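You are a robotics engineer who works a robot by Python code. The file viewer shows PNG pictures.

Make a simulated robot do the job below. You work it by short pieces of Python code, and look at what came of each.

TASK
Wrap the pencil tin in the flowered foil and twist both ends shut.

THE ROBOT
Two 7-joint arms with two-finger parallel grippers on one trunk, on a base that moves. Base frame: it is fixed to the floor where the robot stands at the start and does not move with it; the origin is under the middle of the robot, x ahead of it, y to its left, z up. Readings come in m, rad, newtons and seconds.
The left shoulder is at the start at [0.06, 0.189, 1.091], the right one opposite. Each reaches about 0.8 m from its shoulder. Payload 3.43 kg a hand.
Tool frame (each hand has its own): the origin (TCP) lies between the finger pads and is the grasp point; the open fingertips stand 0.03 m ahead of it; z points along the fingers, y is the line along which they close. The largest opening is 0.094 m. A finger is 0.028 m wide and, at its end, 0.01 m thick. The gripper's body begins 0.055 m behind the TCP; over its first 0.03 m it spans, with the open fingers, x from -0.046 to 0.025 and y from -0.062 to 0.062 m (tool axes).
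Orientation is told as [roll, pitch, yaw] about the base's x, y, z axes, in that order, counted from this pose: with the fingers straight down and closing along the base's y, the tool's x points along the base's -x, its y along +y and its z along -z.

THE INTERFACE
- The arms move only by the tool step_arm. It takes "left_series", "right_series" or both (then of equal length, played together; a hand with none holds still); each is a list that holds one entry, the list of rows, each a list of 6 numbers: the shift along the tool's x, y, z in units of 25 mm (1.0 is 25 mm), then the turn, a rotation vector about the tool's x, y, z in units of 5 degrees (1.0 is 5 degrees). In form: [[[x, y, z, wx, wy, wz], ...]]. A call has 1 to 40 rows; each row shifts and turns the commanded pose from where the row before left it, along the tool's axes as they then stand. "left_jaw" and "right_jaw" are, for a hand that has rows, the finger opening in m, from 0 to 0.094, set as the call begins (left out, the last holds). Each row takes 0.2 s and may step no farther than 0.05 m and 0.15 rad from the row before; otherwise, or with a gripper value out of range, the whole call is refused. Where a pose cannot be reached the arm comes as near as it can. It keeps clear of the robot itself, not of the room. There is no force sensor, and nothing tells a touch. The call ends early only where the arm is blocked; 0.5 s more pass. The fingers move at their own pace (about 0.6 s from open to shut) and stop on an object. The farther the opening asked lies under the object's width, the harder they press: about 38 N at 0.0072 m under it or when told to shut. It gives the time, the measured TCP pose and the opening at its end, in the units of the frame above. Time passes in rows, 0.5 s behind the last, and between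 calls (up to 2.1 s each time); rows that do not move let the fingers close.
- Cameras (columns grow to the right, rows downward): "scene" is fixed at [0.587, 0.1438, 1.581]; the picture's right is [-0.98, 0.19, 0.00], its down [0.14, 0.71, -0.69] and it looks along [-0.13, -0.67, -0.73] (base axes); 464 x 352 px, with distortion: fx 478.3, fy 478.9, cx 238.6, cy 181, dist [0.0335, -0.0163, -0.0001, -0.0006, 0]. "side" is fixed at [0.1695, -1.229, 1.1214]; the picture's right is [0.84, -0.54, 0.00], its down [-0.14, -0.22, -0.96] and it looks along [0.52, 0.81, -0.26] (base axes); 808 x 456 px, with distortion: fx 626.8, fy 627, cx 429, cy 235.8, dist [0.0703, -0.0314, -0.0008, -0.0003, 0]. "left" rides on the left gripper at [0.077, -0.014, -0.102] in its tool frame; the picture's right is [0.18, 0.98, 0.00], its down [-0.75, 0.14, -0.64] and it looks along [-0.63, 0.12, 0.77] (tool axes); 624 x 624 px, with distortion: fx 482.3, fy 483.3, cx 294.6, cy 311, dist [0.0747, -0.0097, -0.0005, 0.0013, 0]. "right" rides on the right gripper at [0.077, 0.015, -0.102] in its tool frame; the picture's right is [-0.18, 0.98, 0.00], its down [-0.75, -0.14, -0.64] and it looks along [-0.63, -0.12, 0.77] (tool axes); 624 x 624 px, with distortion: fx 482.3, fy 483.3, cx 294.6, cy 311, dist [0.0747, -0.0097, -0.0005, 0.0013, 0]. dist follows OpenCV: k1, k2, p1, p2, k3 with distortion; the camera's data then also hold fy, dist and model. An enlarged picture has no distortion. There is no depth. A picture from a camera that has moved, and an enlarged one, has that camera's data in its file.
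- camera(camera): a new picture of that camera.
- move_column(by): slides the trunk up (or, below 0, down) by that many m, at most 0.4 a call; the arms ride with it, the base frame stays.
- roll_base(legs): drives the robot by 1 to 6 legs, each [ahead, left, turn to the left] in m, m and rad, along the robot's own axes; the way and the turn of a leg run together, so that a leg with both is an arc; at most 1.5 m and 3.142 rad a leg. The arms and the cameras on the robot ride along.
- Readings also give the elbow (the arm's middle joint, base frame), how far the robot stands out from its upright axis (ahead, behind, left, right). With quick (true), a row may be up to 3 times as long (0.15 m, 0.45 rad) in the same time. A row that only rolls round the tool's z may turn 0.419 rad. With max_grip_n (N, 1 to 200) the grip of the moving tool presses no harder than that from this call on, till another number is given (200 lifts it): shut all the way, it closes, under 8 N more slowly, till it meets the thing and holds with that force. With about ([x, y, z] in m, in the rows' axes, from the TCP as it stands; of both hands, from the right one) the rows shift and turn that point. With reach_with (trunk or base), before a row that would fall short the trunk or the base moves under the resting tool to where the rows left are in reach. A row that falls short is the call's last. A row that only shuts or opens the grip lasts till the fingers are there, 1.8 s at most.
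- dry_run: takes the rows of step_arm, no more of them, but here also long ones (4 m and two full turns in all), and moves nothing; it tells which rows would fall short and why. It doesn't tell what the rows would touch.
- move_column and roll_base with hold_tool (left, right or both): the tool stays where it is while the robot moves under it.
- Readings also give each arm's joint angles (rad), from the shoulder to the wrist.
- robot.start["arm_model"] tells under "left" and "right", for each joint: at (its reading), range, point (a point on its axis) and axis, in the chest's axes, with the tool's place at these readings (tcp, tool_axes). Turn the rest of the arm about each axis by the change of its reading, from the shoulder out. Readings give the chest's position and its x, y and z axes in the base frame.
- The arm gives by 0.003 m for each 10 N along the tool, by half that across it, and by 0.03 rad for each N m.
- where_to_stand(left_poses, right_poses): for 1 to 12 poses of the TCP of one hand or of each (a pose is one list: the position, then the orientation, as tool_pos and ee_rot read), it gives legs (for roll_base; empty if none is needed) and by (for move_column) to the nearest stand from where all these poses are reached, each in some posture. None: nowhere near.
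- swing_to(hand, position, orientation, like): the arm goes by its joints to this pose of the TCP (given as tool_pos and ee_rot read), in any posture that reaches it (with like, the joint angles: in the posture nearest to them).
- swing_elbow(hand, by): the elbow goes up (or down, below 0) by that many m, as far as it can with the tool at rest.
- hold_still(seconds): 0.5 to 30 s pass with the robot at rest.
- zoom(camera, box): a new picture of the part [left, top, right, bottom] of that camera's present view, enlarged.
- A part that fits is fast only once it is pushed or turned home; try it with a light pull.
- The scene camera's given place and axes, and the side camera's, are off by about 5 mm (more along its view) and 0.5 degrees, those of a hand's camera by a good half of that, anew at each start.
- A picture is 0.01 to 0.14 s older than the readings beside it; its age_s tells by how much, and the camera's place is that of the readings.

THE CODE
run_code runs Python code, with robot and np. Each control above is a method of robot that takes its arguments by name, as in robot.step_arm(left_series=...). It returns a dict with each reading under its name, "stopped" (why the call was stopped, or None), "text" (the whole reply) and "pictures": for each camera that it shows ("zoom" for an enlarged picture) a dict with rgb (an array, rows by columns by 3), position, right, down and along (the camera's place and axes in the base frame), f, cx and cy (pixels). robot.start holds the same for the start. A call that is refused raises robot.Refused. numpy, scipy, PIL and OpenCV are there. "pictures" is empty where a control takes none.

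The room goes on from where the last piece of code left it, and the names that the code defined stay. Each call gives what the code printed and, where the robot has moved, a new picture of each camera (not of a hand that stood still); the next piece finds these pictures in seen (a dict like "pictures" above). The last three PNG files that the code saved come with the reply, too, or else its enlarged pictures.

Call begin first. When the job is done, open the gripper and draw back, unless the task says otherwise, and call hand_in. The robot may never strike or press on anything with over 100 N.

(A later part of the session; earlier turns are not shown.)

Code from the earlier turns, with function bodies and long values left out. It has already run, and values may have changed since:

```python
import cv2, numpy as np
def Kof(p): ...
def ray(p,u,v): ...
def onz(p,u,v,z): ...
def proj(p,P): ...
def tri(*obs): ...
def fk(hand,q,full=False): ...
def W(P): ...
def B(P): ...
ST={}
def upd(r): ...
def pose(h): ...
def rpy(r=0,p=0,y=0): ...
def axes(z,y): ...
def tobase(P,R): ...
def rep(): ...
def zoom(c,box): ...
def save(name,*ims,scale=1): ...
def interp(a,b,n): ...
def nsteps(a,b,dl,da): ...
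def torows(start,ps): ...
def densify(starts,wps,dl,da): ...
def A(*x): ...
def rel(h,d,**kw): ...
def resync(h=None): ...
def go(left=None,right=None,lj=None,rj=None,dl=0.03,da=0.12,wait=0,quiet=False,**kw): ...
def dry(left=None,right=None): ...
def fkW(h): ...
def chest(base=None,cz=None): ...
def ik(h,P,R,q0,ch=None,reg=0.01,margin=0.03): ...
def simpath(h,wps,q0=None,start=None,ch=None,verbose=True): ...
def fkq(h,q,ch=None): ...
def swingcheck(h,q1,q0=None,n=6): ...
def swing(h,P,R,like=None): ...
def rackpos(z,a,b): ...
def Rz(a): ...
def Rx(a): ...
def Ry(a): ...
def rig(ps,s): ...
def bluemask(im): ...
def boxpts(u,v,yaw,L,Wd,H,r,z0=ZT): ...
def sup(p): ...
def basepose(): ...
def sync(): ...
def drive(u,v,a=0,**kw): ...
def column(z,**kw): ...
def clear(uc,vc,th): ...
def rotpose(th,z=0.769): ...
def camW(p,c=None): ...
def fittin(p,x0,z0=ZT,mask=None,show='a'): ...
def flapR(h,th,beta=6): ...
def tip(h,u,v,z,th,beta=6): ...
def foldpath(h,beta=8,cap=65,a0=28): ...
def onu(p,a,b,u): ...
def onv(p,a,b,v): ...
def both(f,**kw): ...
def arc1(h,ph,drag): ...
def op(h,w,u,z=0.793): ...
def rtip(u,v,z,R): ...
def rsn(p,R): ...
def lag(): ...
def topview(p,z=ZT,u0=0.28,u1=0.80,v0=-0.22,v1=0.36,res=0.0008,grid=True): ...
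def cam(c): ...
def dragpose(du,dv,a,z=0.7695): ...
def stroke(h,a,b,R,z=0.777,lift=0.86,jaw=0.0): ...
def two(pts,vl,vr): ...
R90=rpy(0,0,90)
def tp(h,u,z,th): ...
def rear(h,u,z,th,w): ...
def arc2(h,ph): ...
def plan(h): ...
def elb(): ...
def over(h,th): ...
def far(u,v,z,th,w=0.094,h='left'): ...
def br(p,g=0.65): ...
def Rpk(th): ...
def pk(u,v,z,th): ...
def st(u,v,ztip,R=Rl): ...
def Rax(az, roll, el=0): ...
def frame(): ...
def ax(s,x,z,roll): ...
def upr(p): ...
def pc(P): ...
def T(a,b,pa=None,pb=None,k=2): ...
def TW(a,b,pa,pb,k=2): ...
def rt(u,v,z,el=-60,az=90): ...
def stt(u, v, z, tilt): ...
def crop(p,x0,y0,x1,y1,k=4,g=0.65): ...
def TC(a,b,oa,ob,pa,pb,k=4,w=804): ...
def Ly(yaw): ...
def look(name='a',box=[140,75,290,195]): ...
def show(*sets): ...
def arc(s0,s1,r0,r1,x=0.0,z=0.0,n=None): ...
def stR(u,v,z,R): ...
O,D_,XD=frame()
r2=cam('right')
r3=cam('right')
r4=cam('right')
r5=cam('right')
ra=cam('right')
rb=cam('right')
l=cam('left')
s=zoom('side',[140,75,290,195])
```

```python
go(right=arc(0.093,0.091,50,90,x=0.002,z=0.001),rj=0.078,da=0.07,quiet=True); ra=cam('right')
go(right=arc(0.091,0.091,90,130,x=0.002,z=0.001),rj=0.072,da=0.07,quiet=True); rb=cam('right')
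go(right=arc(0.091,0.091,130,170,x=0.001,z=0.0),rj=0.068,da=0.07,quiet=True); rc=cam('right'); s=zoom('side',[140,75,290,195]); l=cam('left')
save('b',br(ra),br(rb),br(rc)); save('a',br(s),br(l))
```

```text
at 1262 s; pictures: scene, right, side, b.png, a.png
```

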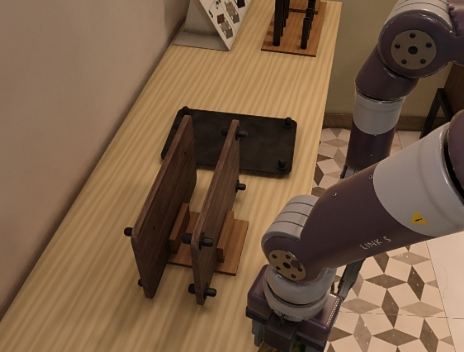

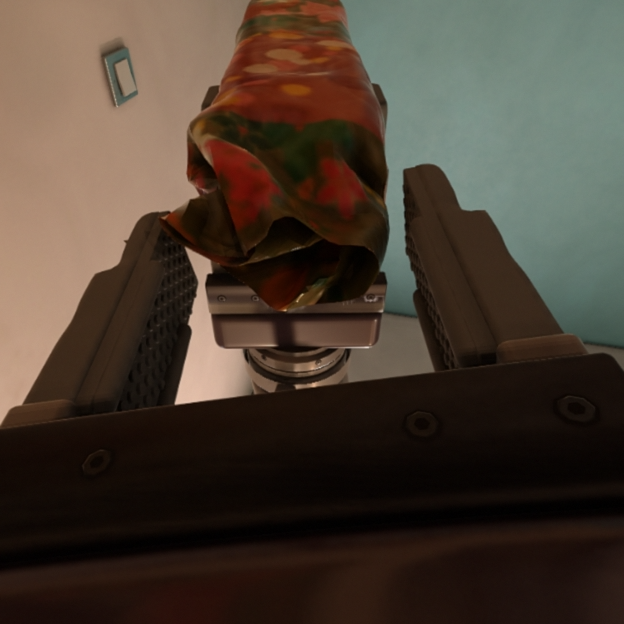

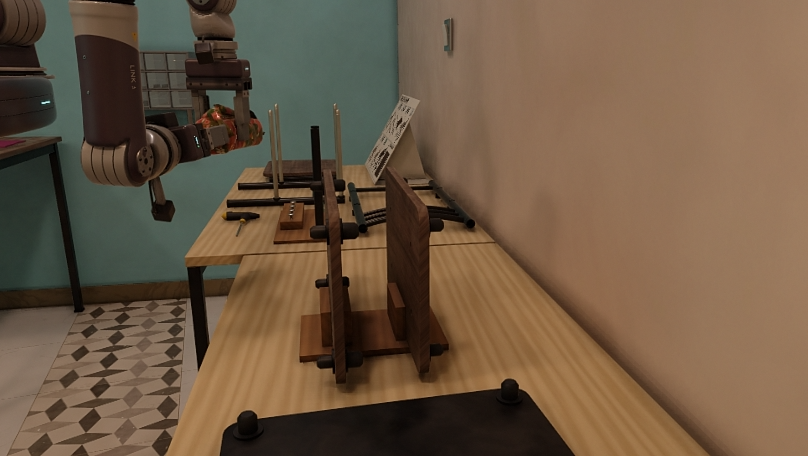

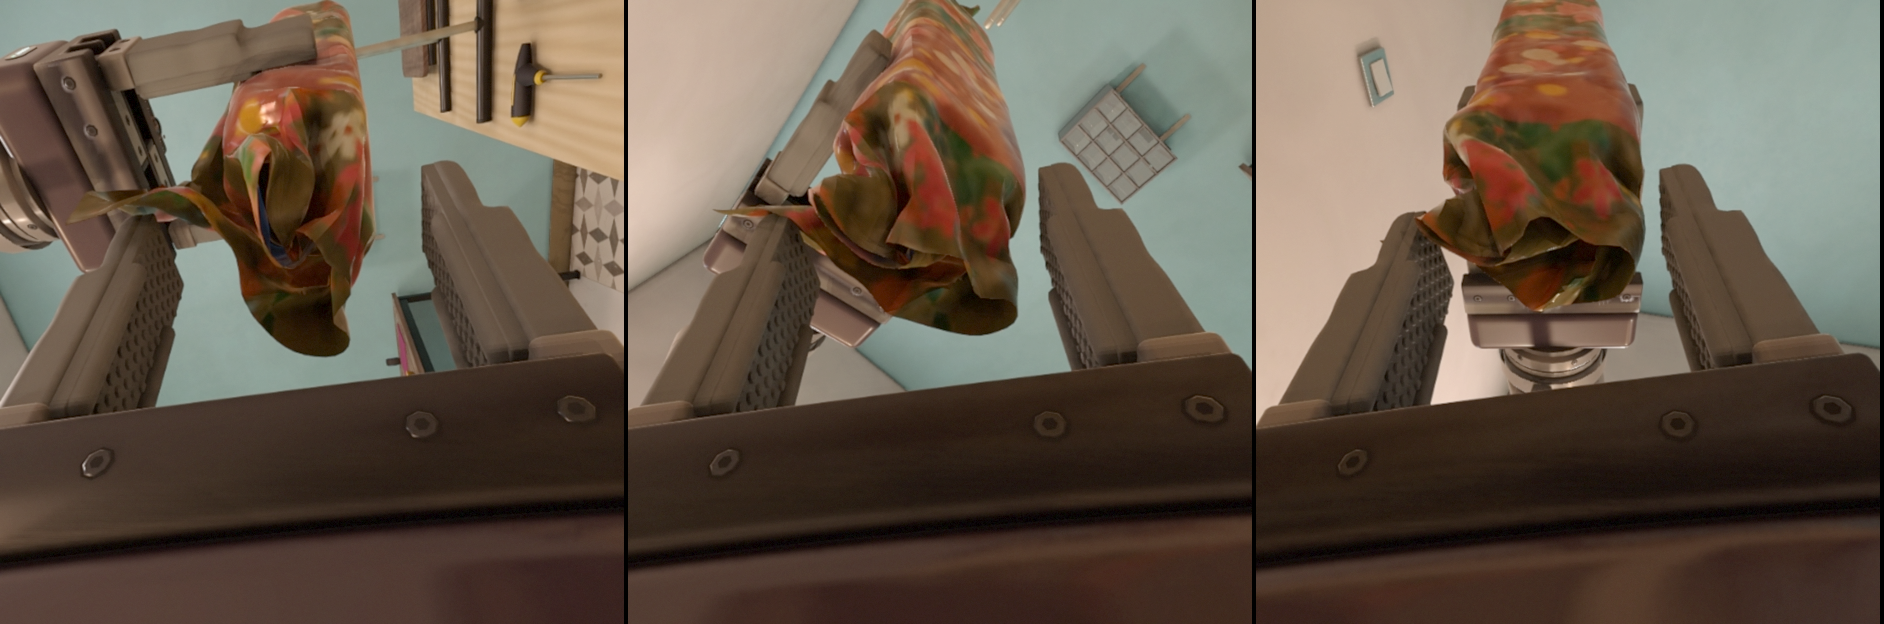

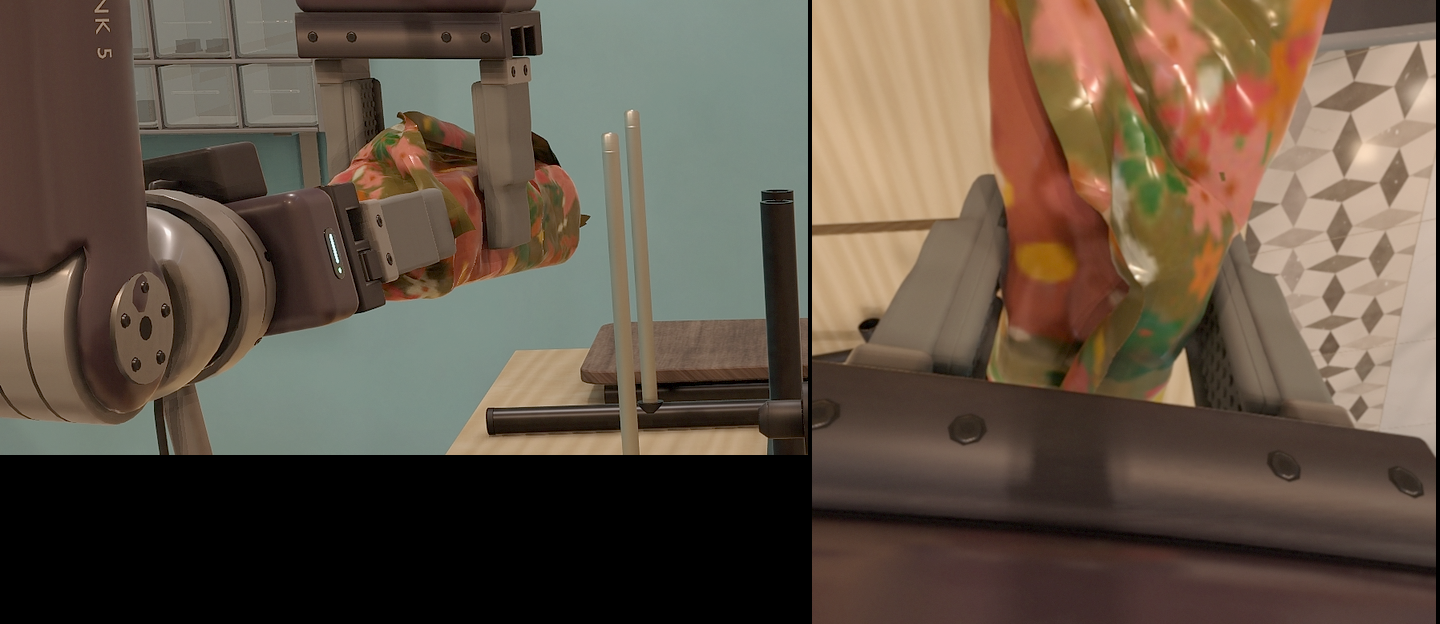

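```python
go(right=ax(0.093,0.003,0,168),rj=0.094,wait=2,quiet=True); ra=cam('right')
go(right=ax(0.125,0.003,0,168),dl=0.008,quiet=True); s=zoom('side',[140,75,290,195])
go(right=[ax(0.16,0.0,0,168),ax(0.16,0.0,0,110),ax(0.16,0.02,-0.025,75)],da=0.14,quiet=True); r4=cam('right')
go(right=[ax(0.16,0.01,0.025,60)],da=0.14,quiet=True); r5=cam('right')
save('a',br(s),br(ra)); save('c',br(r4),br(r5),scale=1.5)
```

```text
at 1269 s; pictures: scene, right, side, a.png, c.png
```

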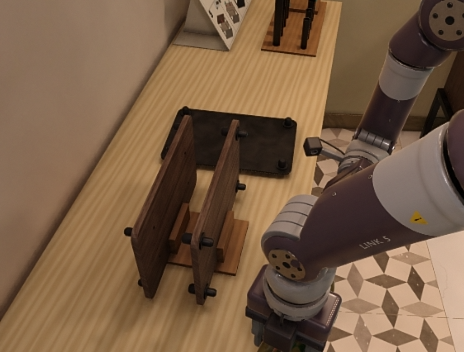

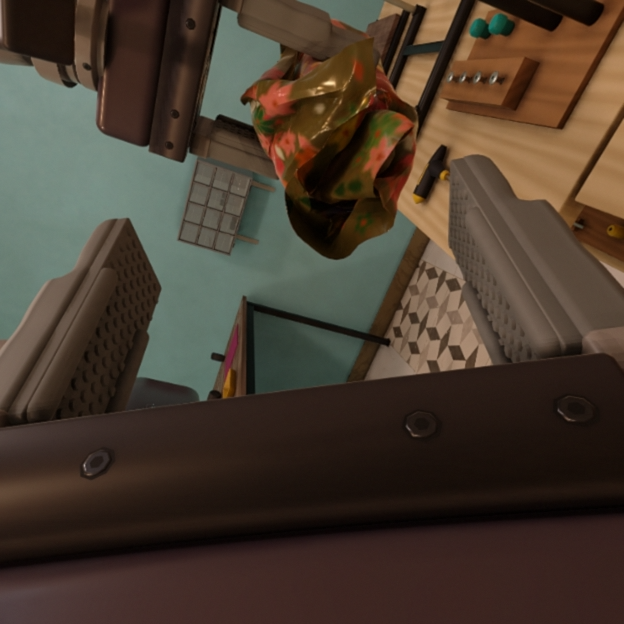

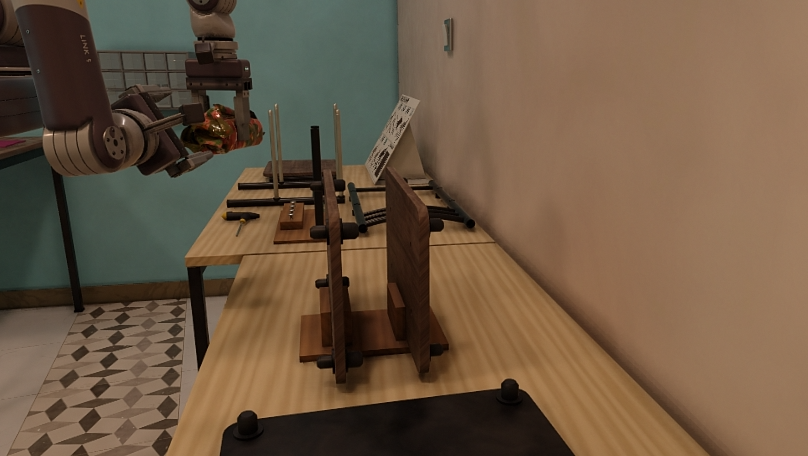

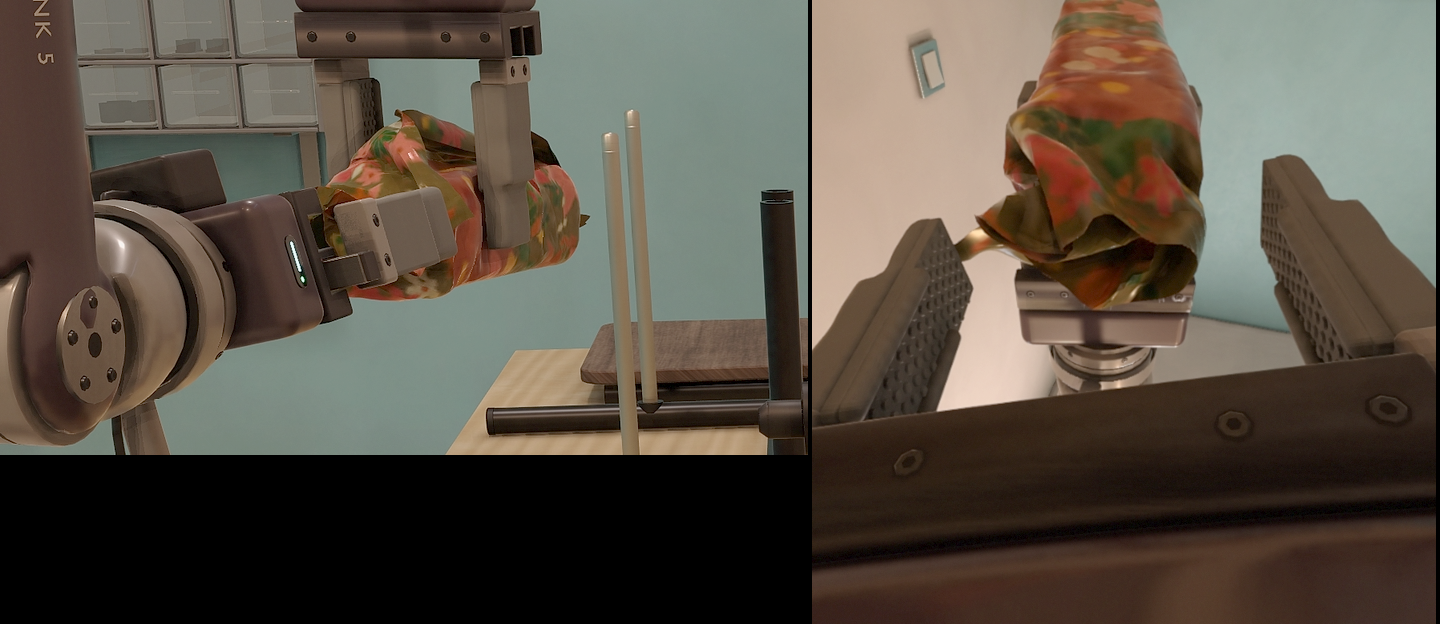

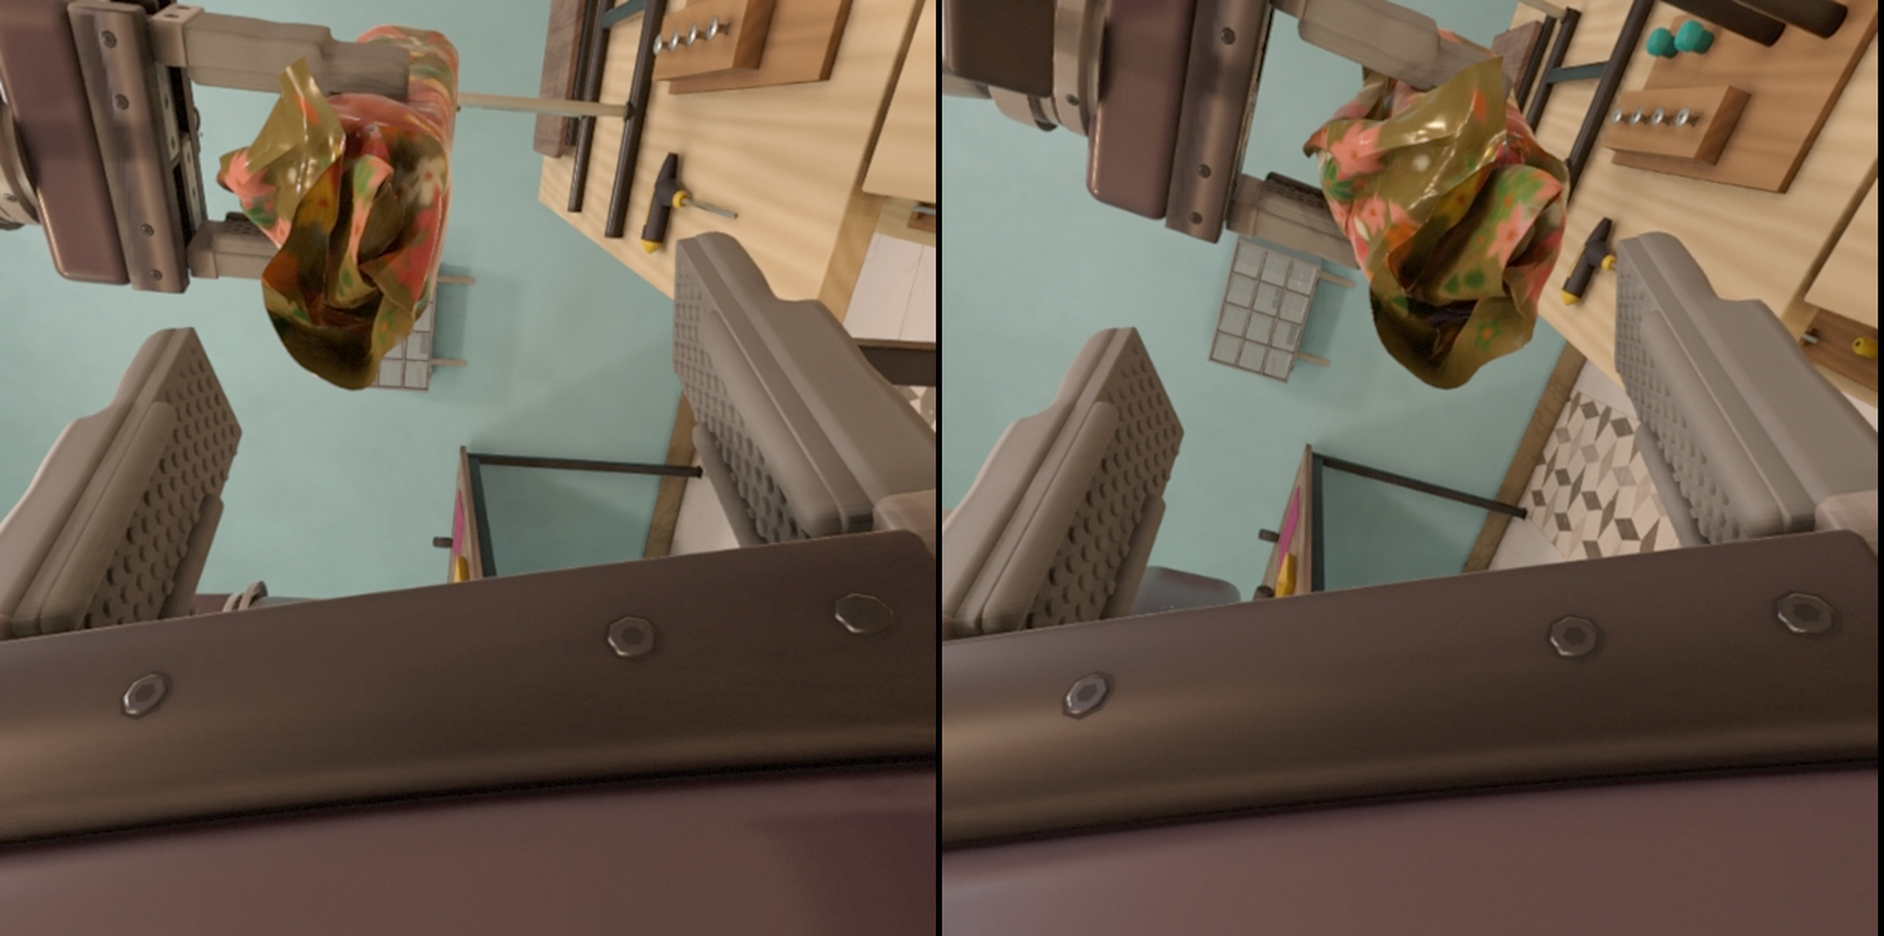

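```python
for n,a,b in [('corner',(304,57),(1502,56)),('liprimk',(345,137),(1506,146)),('pinkk',(219,160),(1307,143)),('orange',(283,265),(1388,238)),('innerpink',(381,163),(1560,182)),('rimgreen',(390,327),(1485,335)),('rimk',(420,297),(1537,345)),('white',(289,175),(1421,162)),('leaf',(340,285),(1478,282))]:
    print(n,T(a,(b[0]-942,b[1]),r4,r5,k=1.5))
save('c',crop(r4,120,20,330,280),crop(r5,220,20,430,280))
```

```text
corner (array([0.09 , 0.057, 0.01 ]), array([0.0004, 0.0004]))
liprimk (array([0.09 , 0.039, 0.   ]), array([0., 0.]))
pinkk (array([0.03 , 0.007, 0.05 ]), array([0.0027, 0.0027]))
orange (array([0.086, 0.002, 0.02 ]), array([0.0019, 0.0019]))
innerpink (array([ 0.111,  0.041, -0.01 ]), array([0.0002, 0.0002]))
rimgreen (array([ 0.104, -0.007, -0.013]), array([0.0005, 0.0005]))
rimk (array([ 0.118,  0.006, -0.022]), array([0.0035, 0.0035]))
white (array([0.077, 0.024, 0.018]), array([0.0005, 0.0005]))
leaf (array([ 0.118,  0.013, -0.001]), array([0.001, 0.001]))
at 1269 s; pictures: c.png
```

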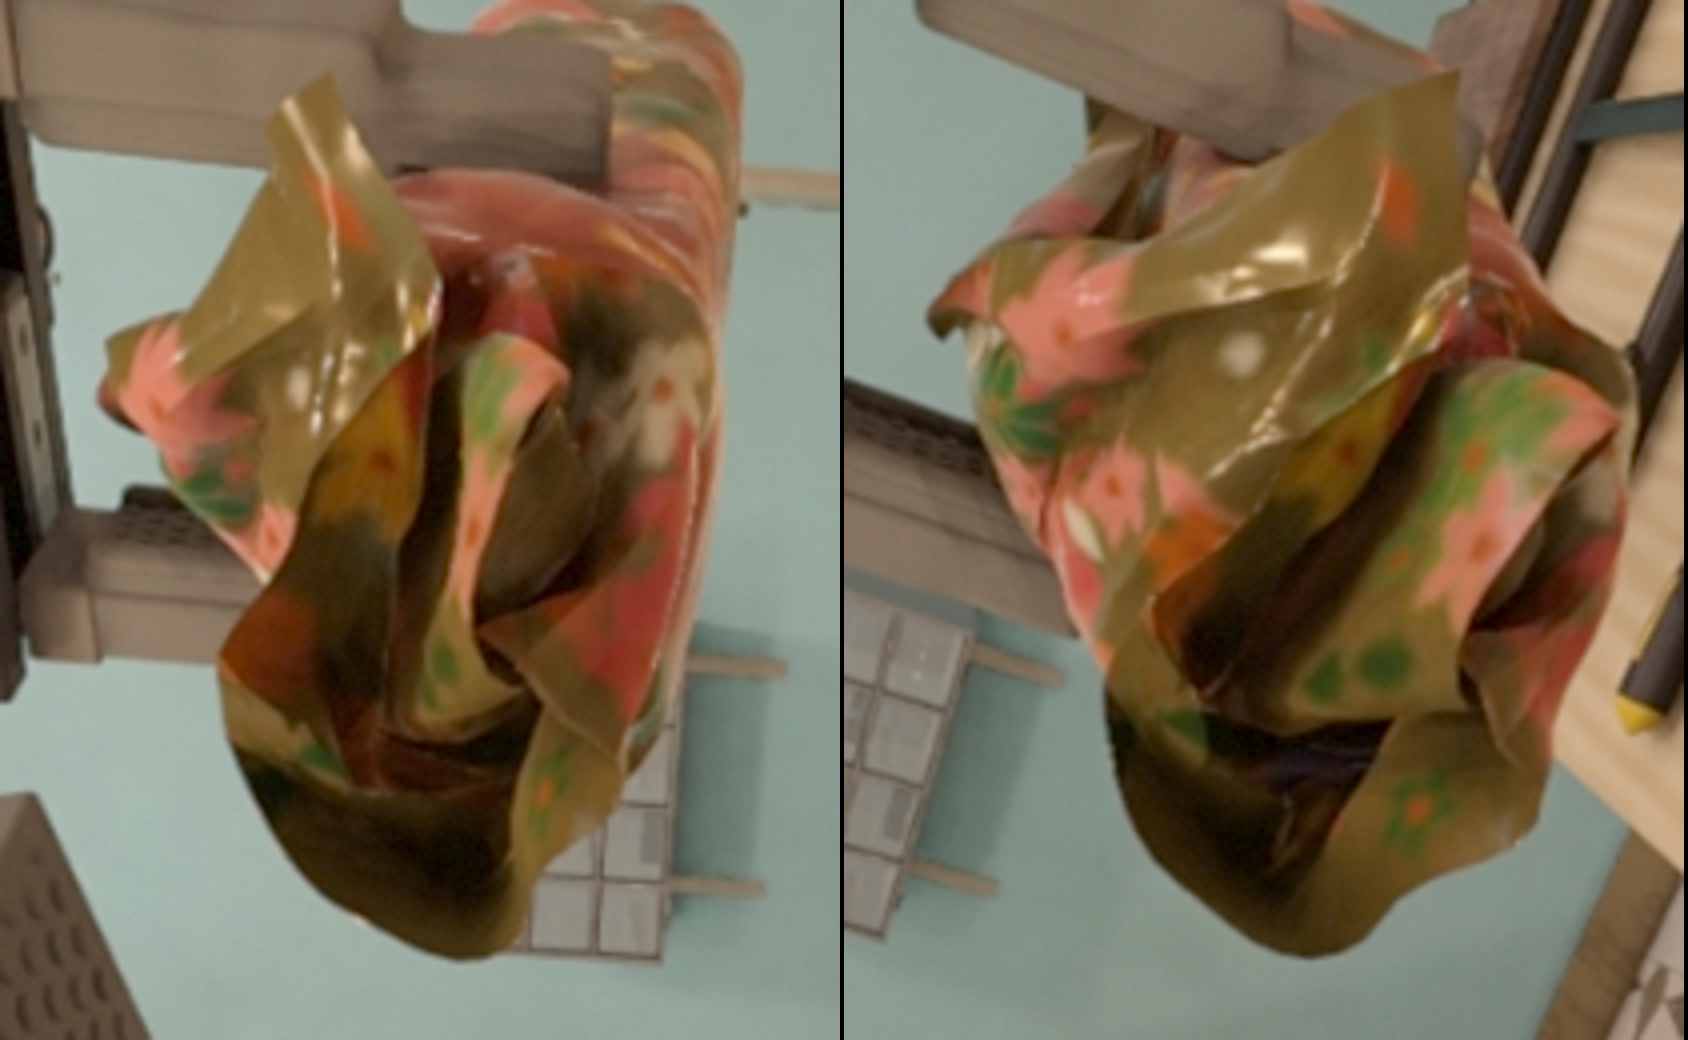

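```python
go(right=[ax(0.20,0.0,0.0,120),ax(0.22,0.0,0.0,180)],da=0.14,quiet=True)
go(left=(A(0.48,0.092,1.018),Ly(30)),da=0.04)
AZ=30; O,D_,XD=frame(); print(O,D_,XD)
def axb(s,x,z,roll,beta,back=0.0):
    R=Rax(AZ+beta,roll); return (O-s*D_+x*XD+A(0,0,z)-(0.03+back)*R[:,2],R)
wps=[axb(0.085,0.035,0.0,180,60,0.10),axb(0.085,0.035,0.01,180,60,0.0),axb(0.115,0.02,0.01,180,15,0.0)]
q,e=simpath('right',wps)
go(right=axb(0.115,0.035,-0.02,180,60,0.08),quiet=True); r4=cam('right')
go(right=axb(0.06,0.035,-0.02,180,60,0.08),quiet=True); r5=cam('right'); s=zoom('side',[110,60,290,195])
save('c',br(r4),br(r5),scale=1.5); save('a',br(s),scale=1.5)
```

```text
left at [0.4813 0.0906 1.0172] err [ 1.3 -1.4 -0.8] ang [0.1 0.3 0.3] w 0.0562 q [-0.34  0.41  0.42  1.69  0.    0.63  0.87]
[0.4795 0.0919 0.9987] [0.866 0.5   0.   ] [ 0.5   -0.866  0.   ]
  [ 0.423 -0.111  0.999] q [ 0.48  0.89  0.66  1.47 -2.05 -1.63  0.11] err 0.0
  [ 0.423 -0.011  1.009] q [ 0.19  0.8   0.73  1.59 -1.77 -1.58  0.03] err 0.0
  [ 0.369 -0.004  1.009] q [-0.05  0.54  1.29  1.87 -0.82 -1.98 -0.4 ] err 0.0001
at 1278 s; pictures: scene, right, left, side, c.png, a.png
```

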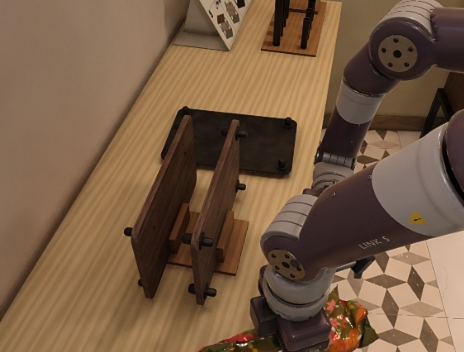

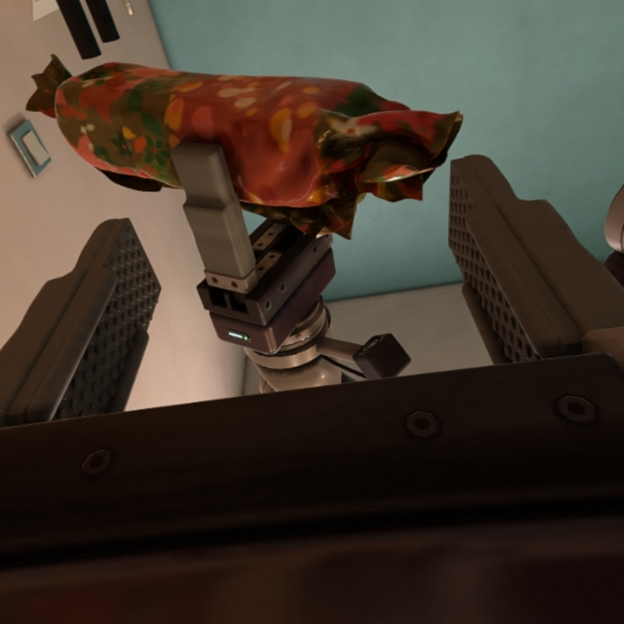

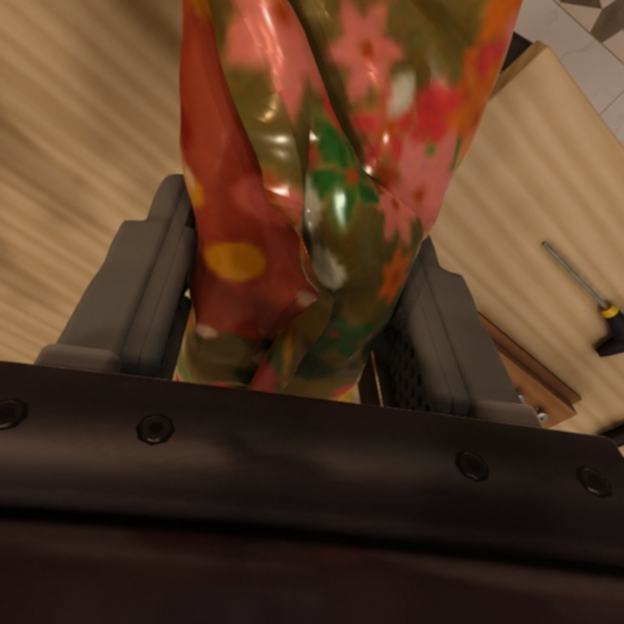

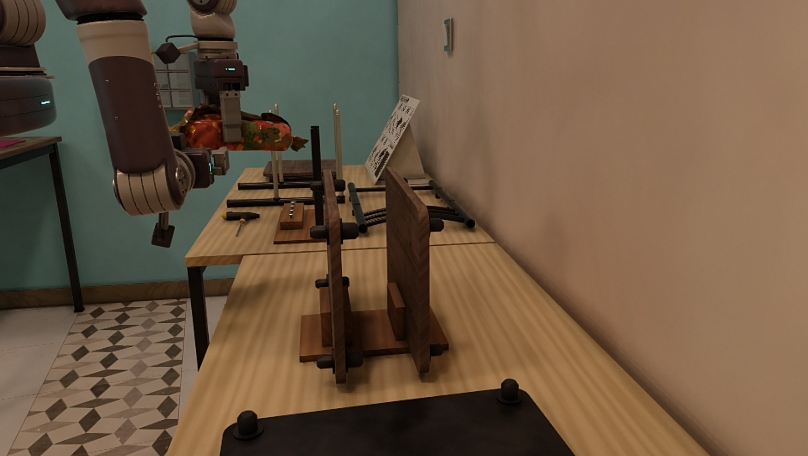

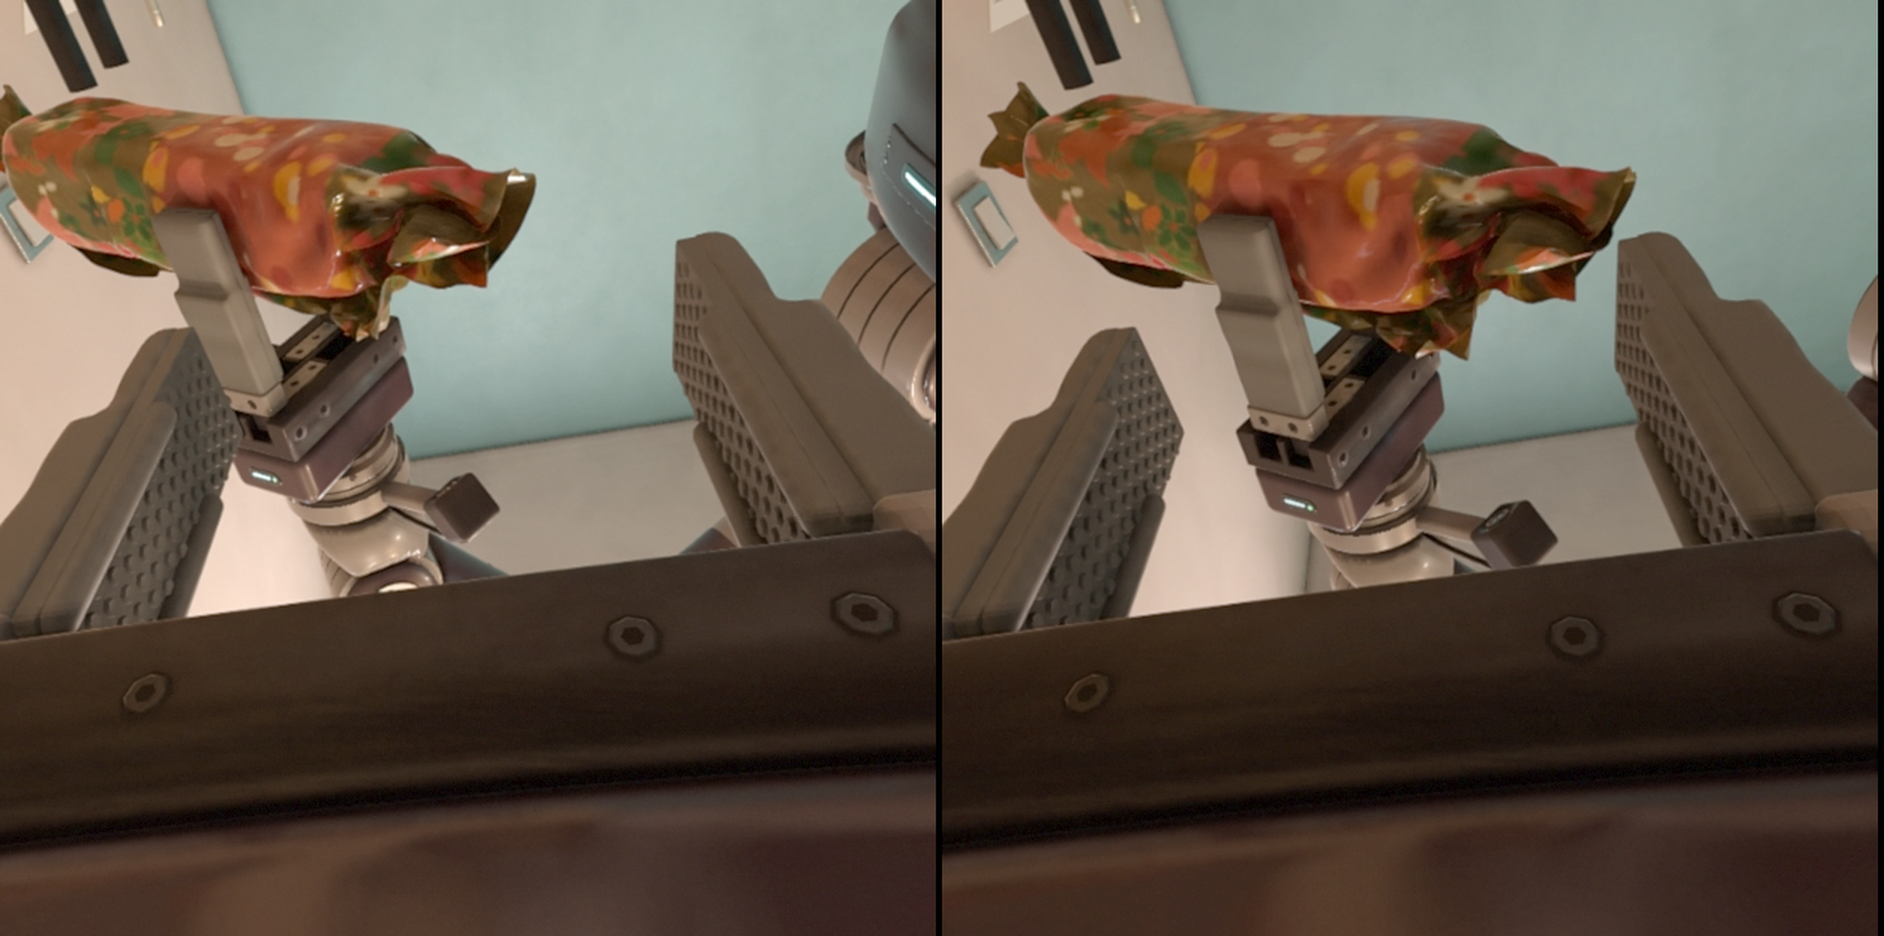

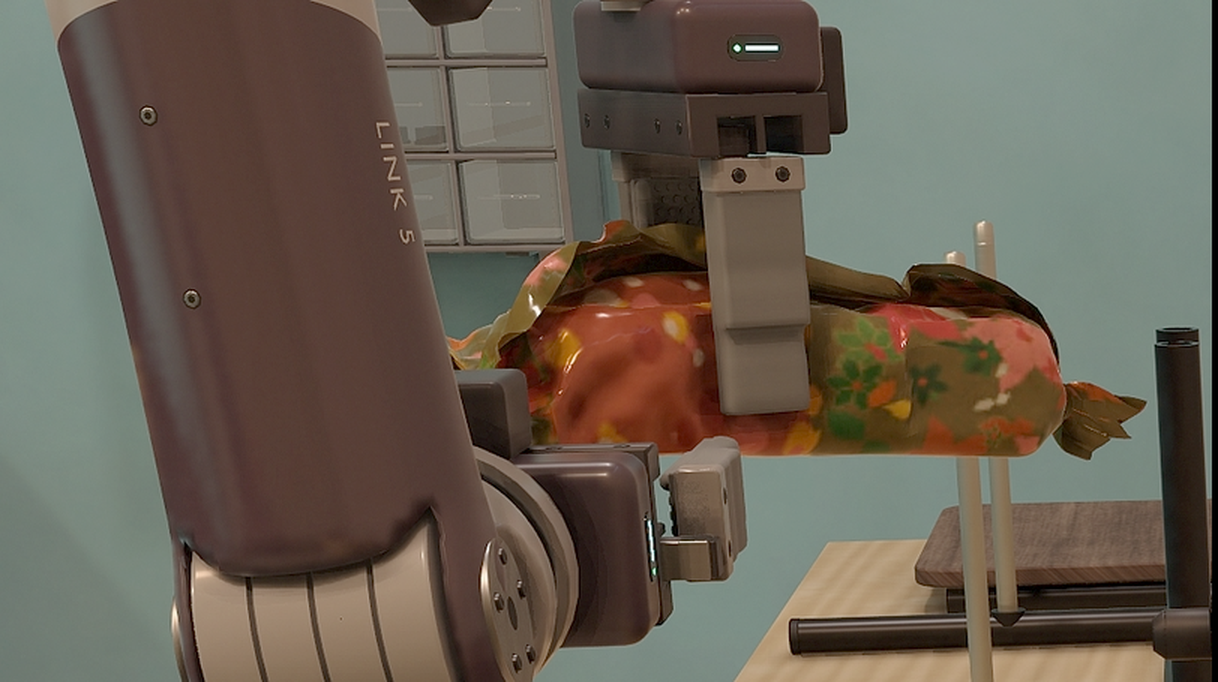

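```python
save('c',crop(r4,170,90,370,250,g=0.5),crop(r5,270,90,470,250,g=0.5))
for P in [(0.09,0.057,0.01),(0.09,0.039,0.0)]:
    W_=O-P[0]*D_+P[1]*XD+A(0,0,P[2]+0.003); print((np.array(proj(r4,W_))[0]-[170,90])*4,(np.array(proj(r5,W_))[0]-[270,90])*4+[804,0])
```

```text
[299.4503 527.8148] [1091.7267  580.6004]
[360.001  380.1697] [1153.077   411.9695]
at 1278 s; pictures: c.png
```

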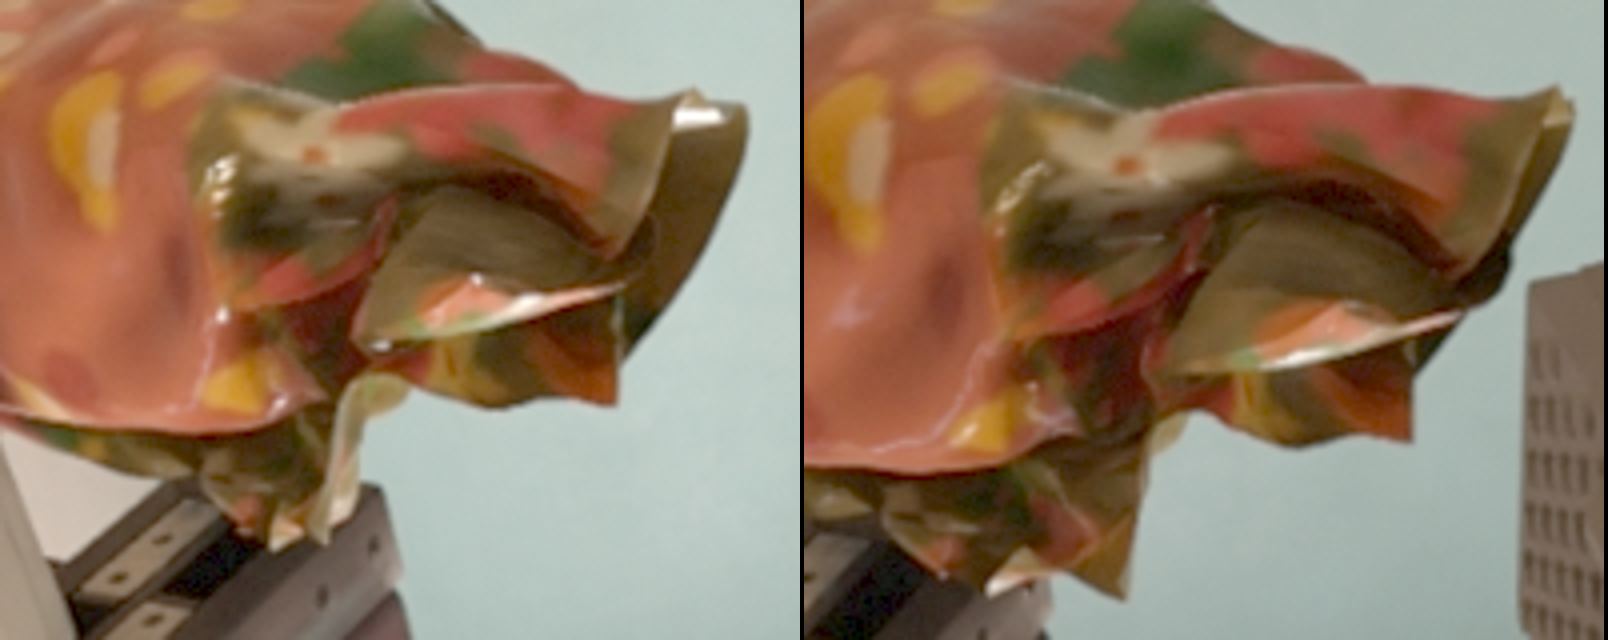

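```python
def TCp(a,b,oa,ob,pa,pb,k=4,w=804):
    return T((oa[0]+a[0]/k,oa[1]+a[1]/k),(ob[0]+(b[0]-w)/k,ob[1]+b[1]/k),pa,pb,k=1)
for n,a,b in [('corner',(326,545),(1125,600)),('tip2',(275,550),(990,595)),('kink',(362,375),(1160,415)),('orangek',(616,405),(1411,440)),('flower',(315,155),(1127,163)),('rimtop',(695,90),(1558,86)),('innerk',(365,347),(1165,375)),('yellow',(235,380),(983,425)),('red',(608,258),(1452,280))]:
    print(n,TCp(a,b,(170,90),(270,90),r4,r5))
```

```text
corner (array([0.094, 0.058, 0.014]), array([0., 0.]))
tip2 (array([0.058, 0.029, 0.038]), array([0., 0.]))
kink (array([0.092, 0.041, 0.002]), array([0.0004, 0.0004]))
orangek (array([0.109, 0.012, 0.019]), array([0.0003, 0.0003]))
flower (array([ 0.087,  0.034, -0.022]), array([0.0003, 0.0003]))
rimtop (array([ 0.122,  0.005, -0.018]), array([0.0004, 0.0004]))
innerk (array([ 0.092,  0.039, -0.001]), array([0., 0.]))
yellow (array([0.067, 0.036, 0.008]), array([0.0008, 0.0008]))
red (array([ 0.117,  0.021, -0.005]), array([0.0004, 0.0004]))
at 1278 s; pictures: none, as the robot has not moved
```

```python
go(right=axb(0.088,0.041,0.016,180,60,0.05),rj=0.036,quiet=True); ra=cam('right')
go(right=axb(0.088,0.041,0.016,180,60,0.0),dl=0.006); rb=cam('right'); l=cam('left'); s=zoom('side',[110,60,290,195])
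save('b',br(ra),br(rb),br(l)); save('a',br(s))
```

```text
right at [ 0.4225 -0.019   1.0145] err [-1.3 -1.3 -0.2] ang [-0.  -0.1  0. ] w 0.036 q [ 0.21  0.78  0.73  1.6  -1.78 -1.58  0.03]
at 1282 s; pictures: scene, right, side, b.png, a.png
```

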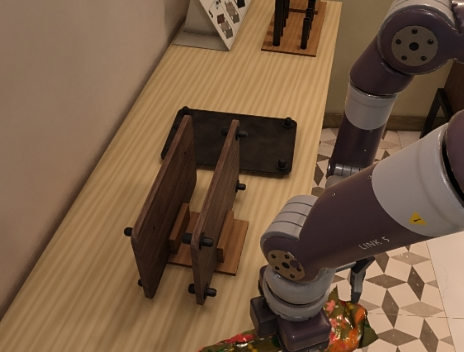

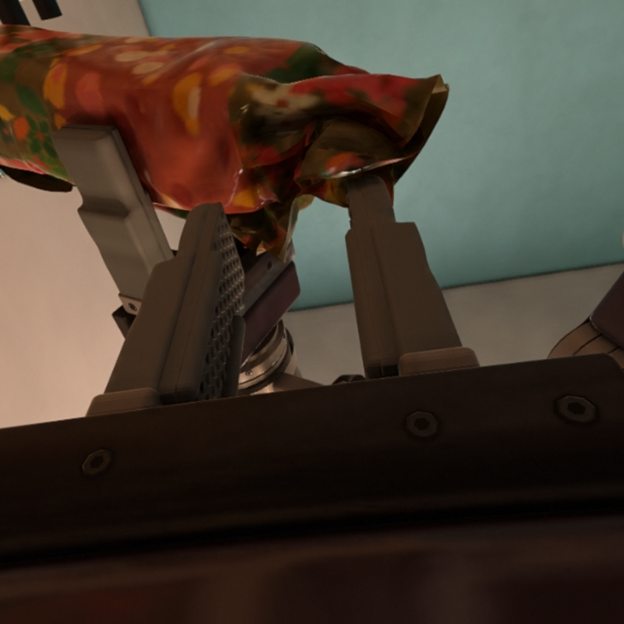

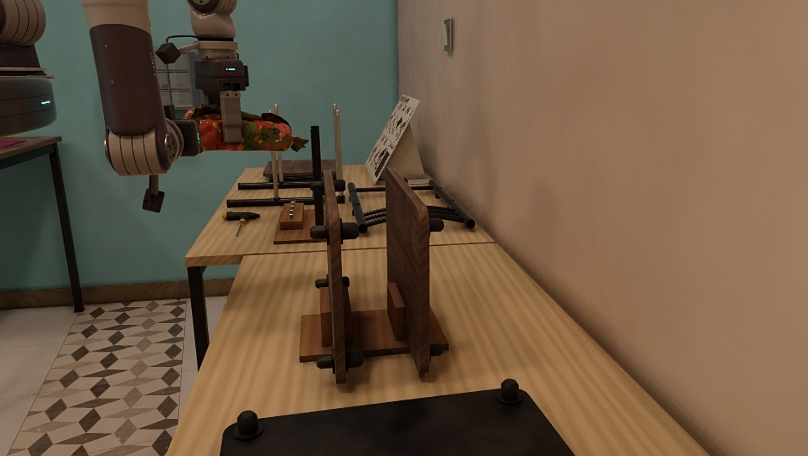

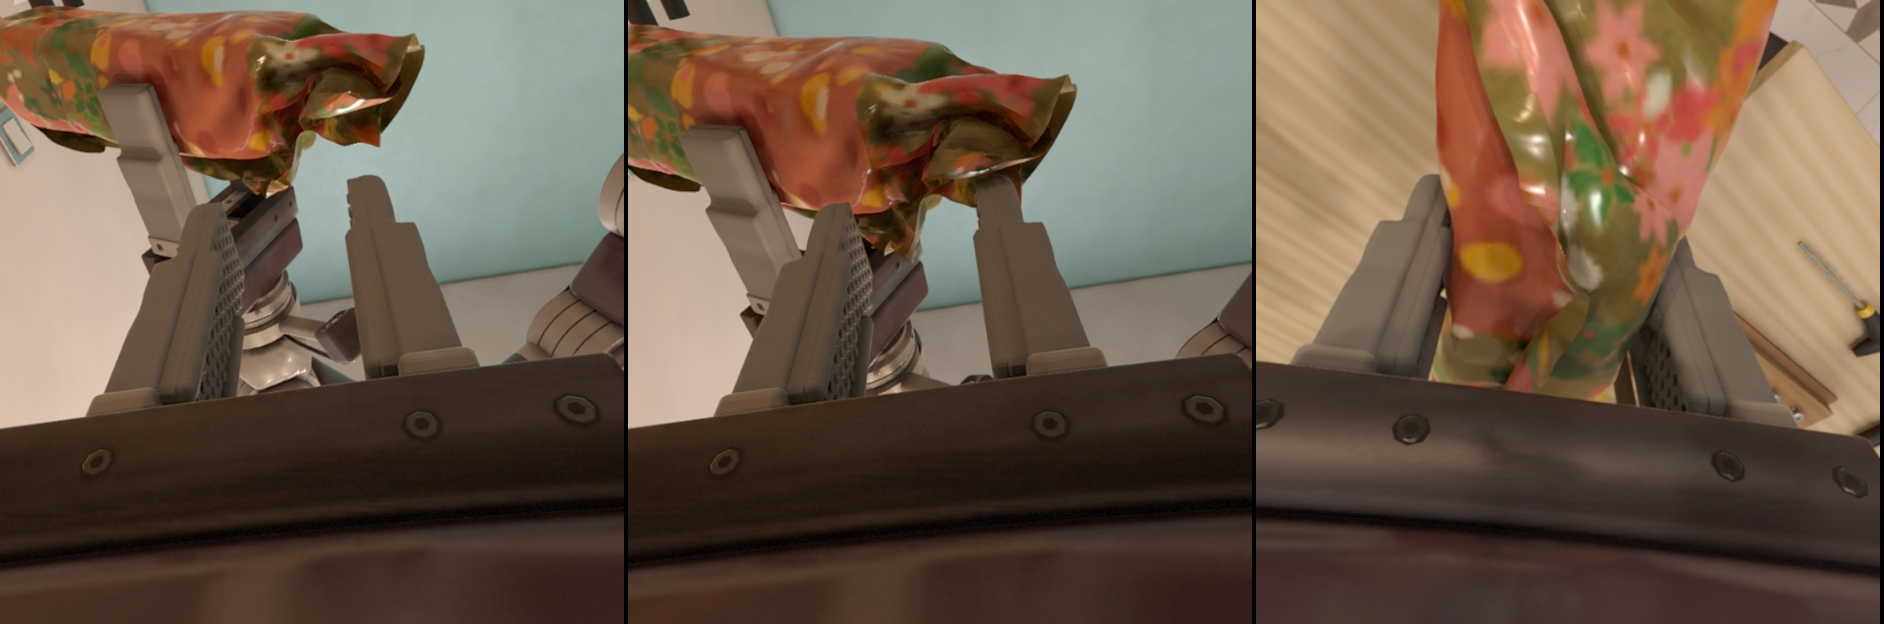

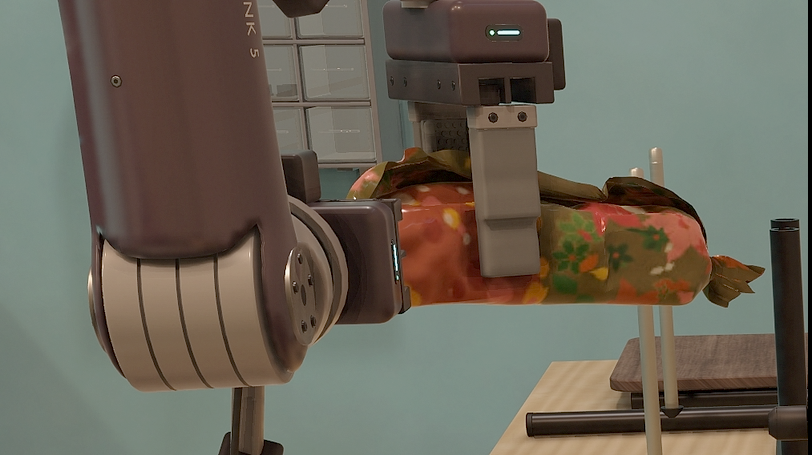

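```python
P=axb(0.088,0.041,0.016,180,60,-0.004)
for j in (0.024,0.014,0.008,0.004): go(right=P,rj=j,wait=2,quiet=True); print(j,ST['right_gripper_width'])
ra=cam('right')
go(right=[axb(0.097,0.032,0.019,180,50)],dl=0.004,da=0.04,quiet=True); rb=cam('right'); lb=cam('left')
go(right=[axb(0.108,0.022,0.020,180,35)],dl=0.004,da=0.04); rc=cam('right'); lc=cam('left'); s=zoom('side',[110,60,290,195])
save('b',br(ra),br(rb),br(rc)); save('c',br(lb),br(lc)); save('a',br(s))
```

```text
0.024 0.024
0.014 0.0137
0.008 0.0077
0.004 0.0049
right at [ 0.3841 -0.0088  1.0183] err [-0.2 -0.5 -0.4] ang [-0.2 -0.1 -0. ] w 0.0049 q [ 0.21  0.63  0.97  1.9  -1.36 -1.65 -0.36]
at 1289 s; pictures: scene, right, side, b.png, c.png, a.png
```

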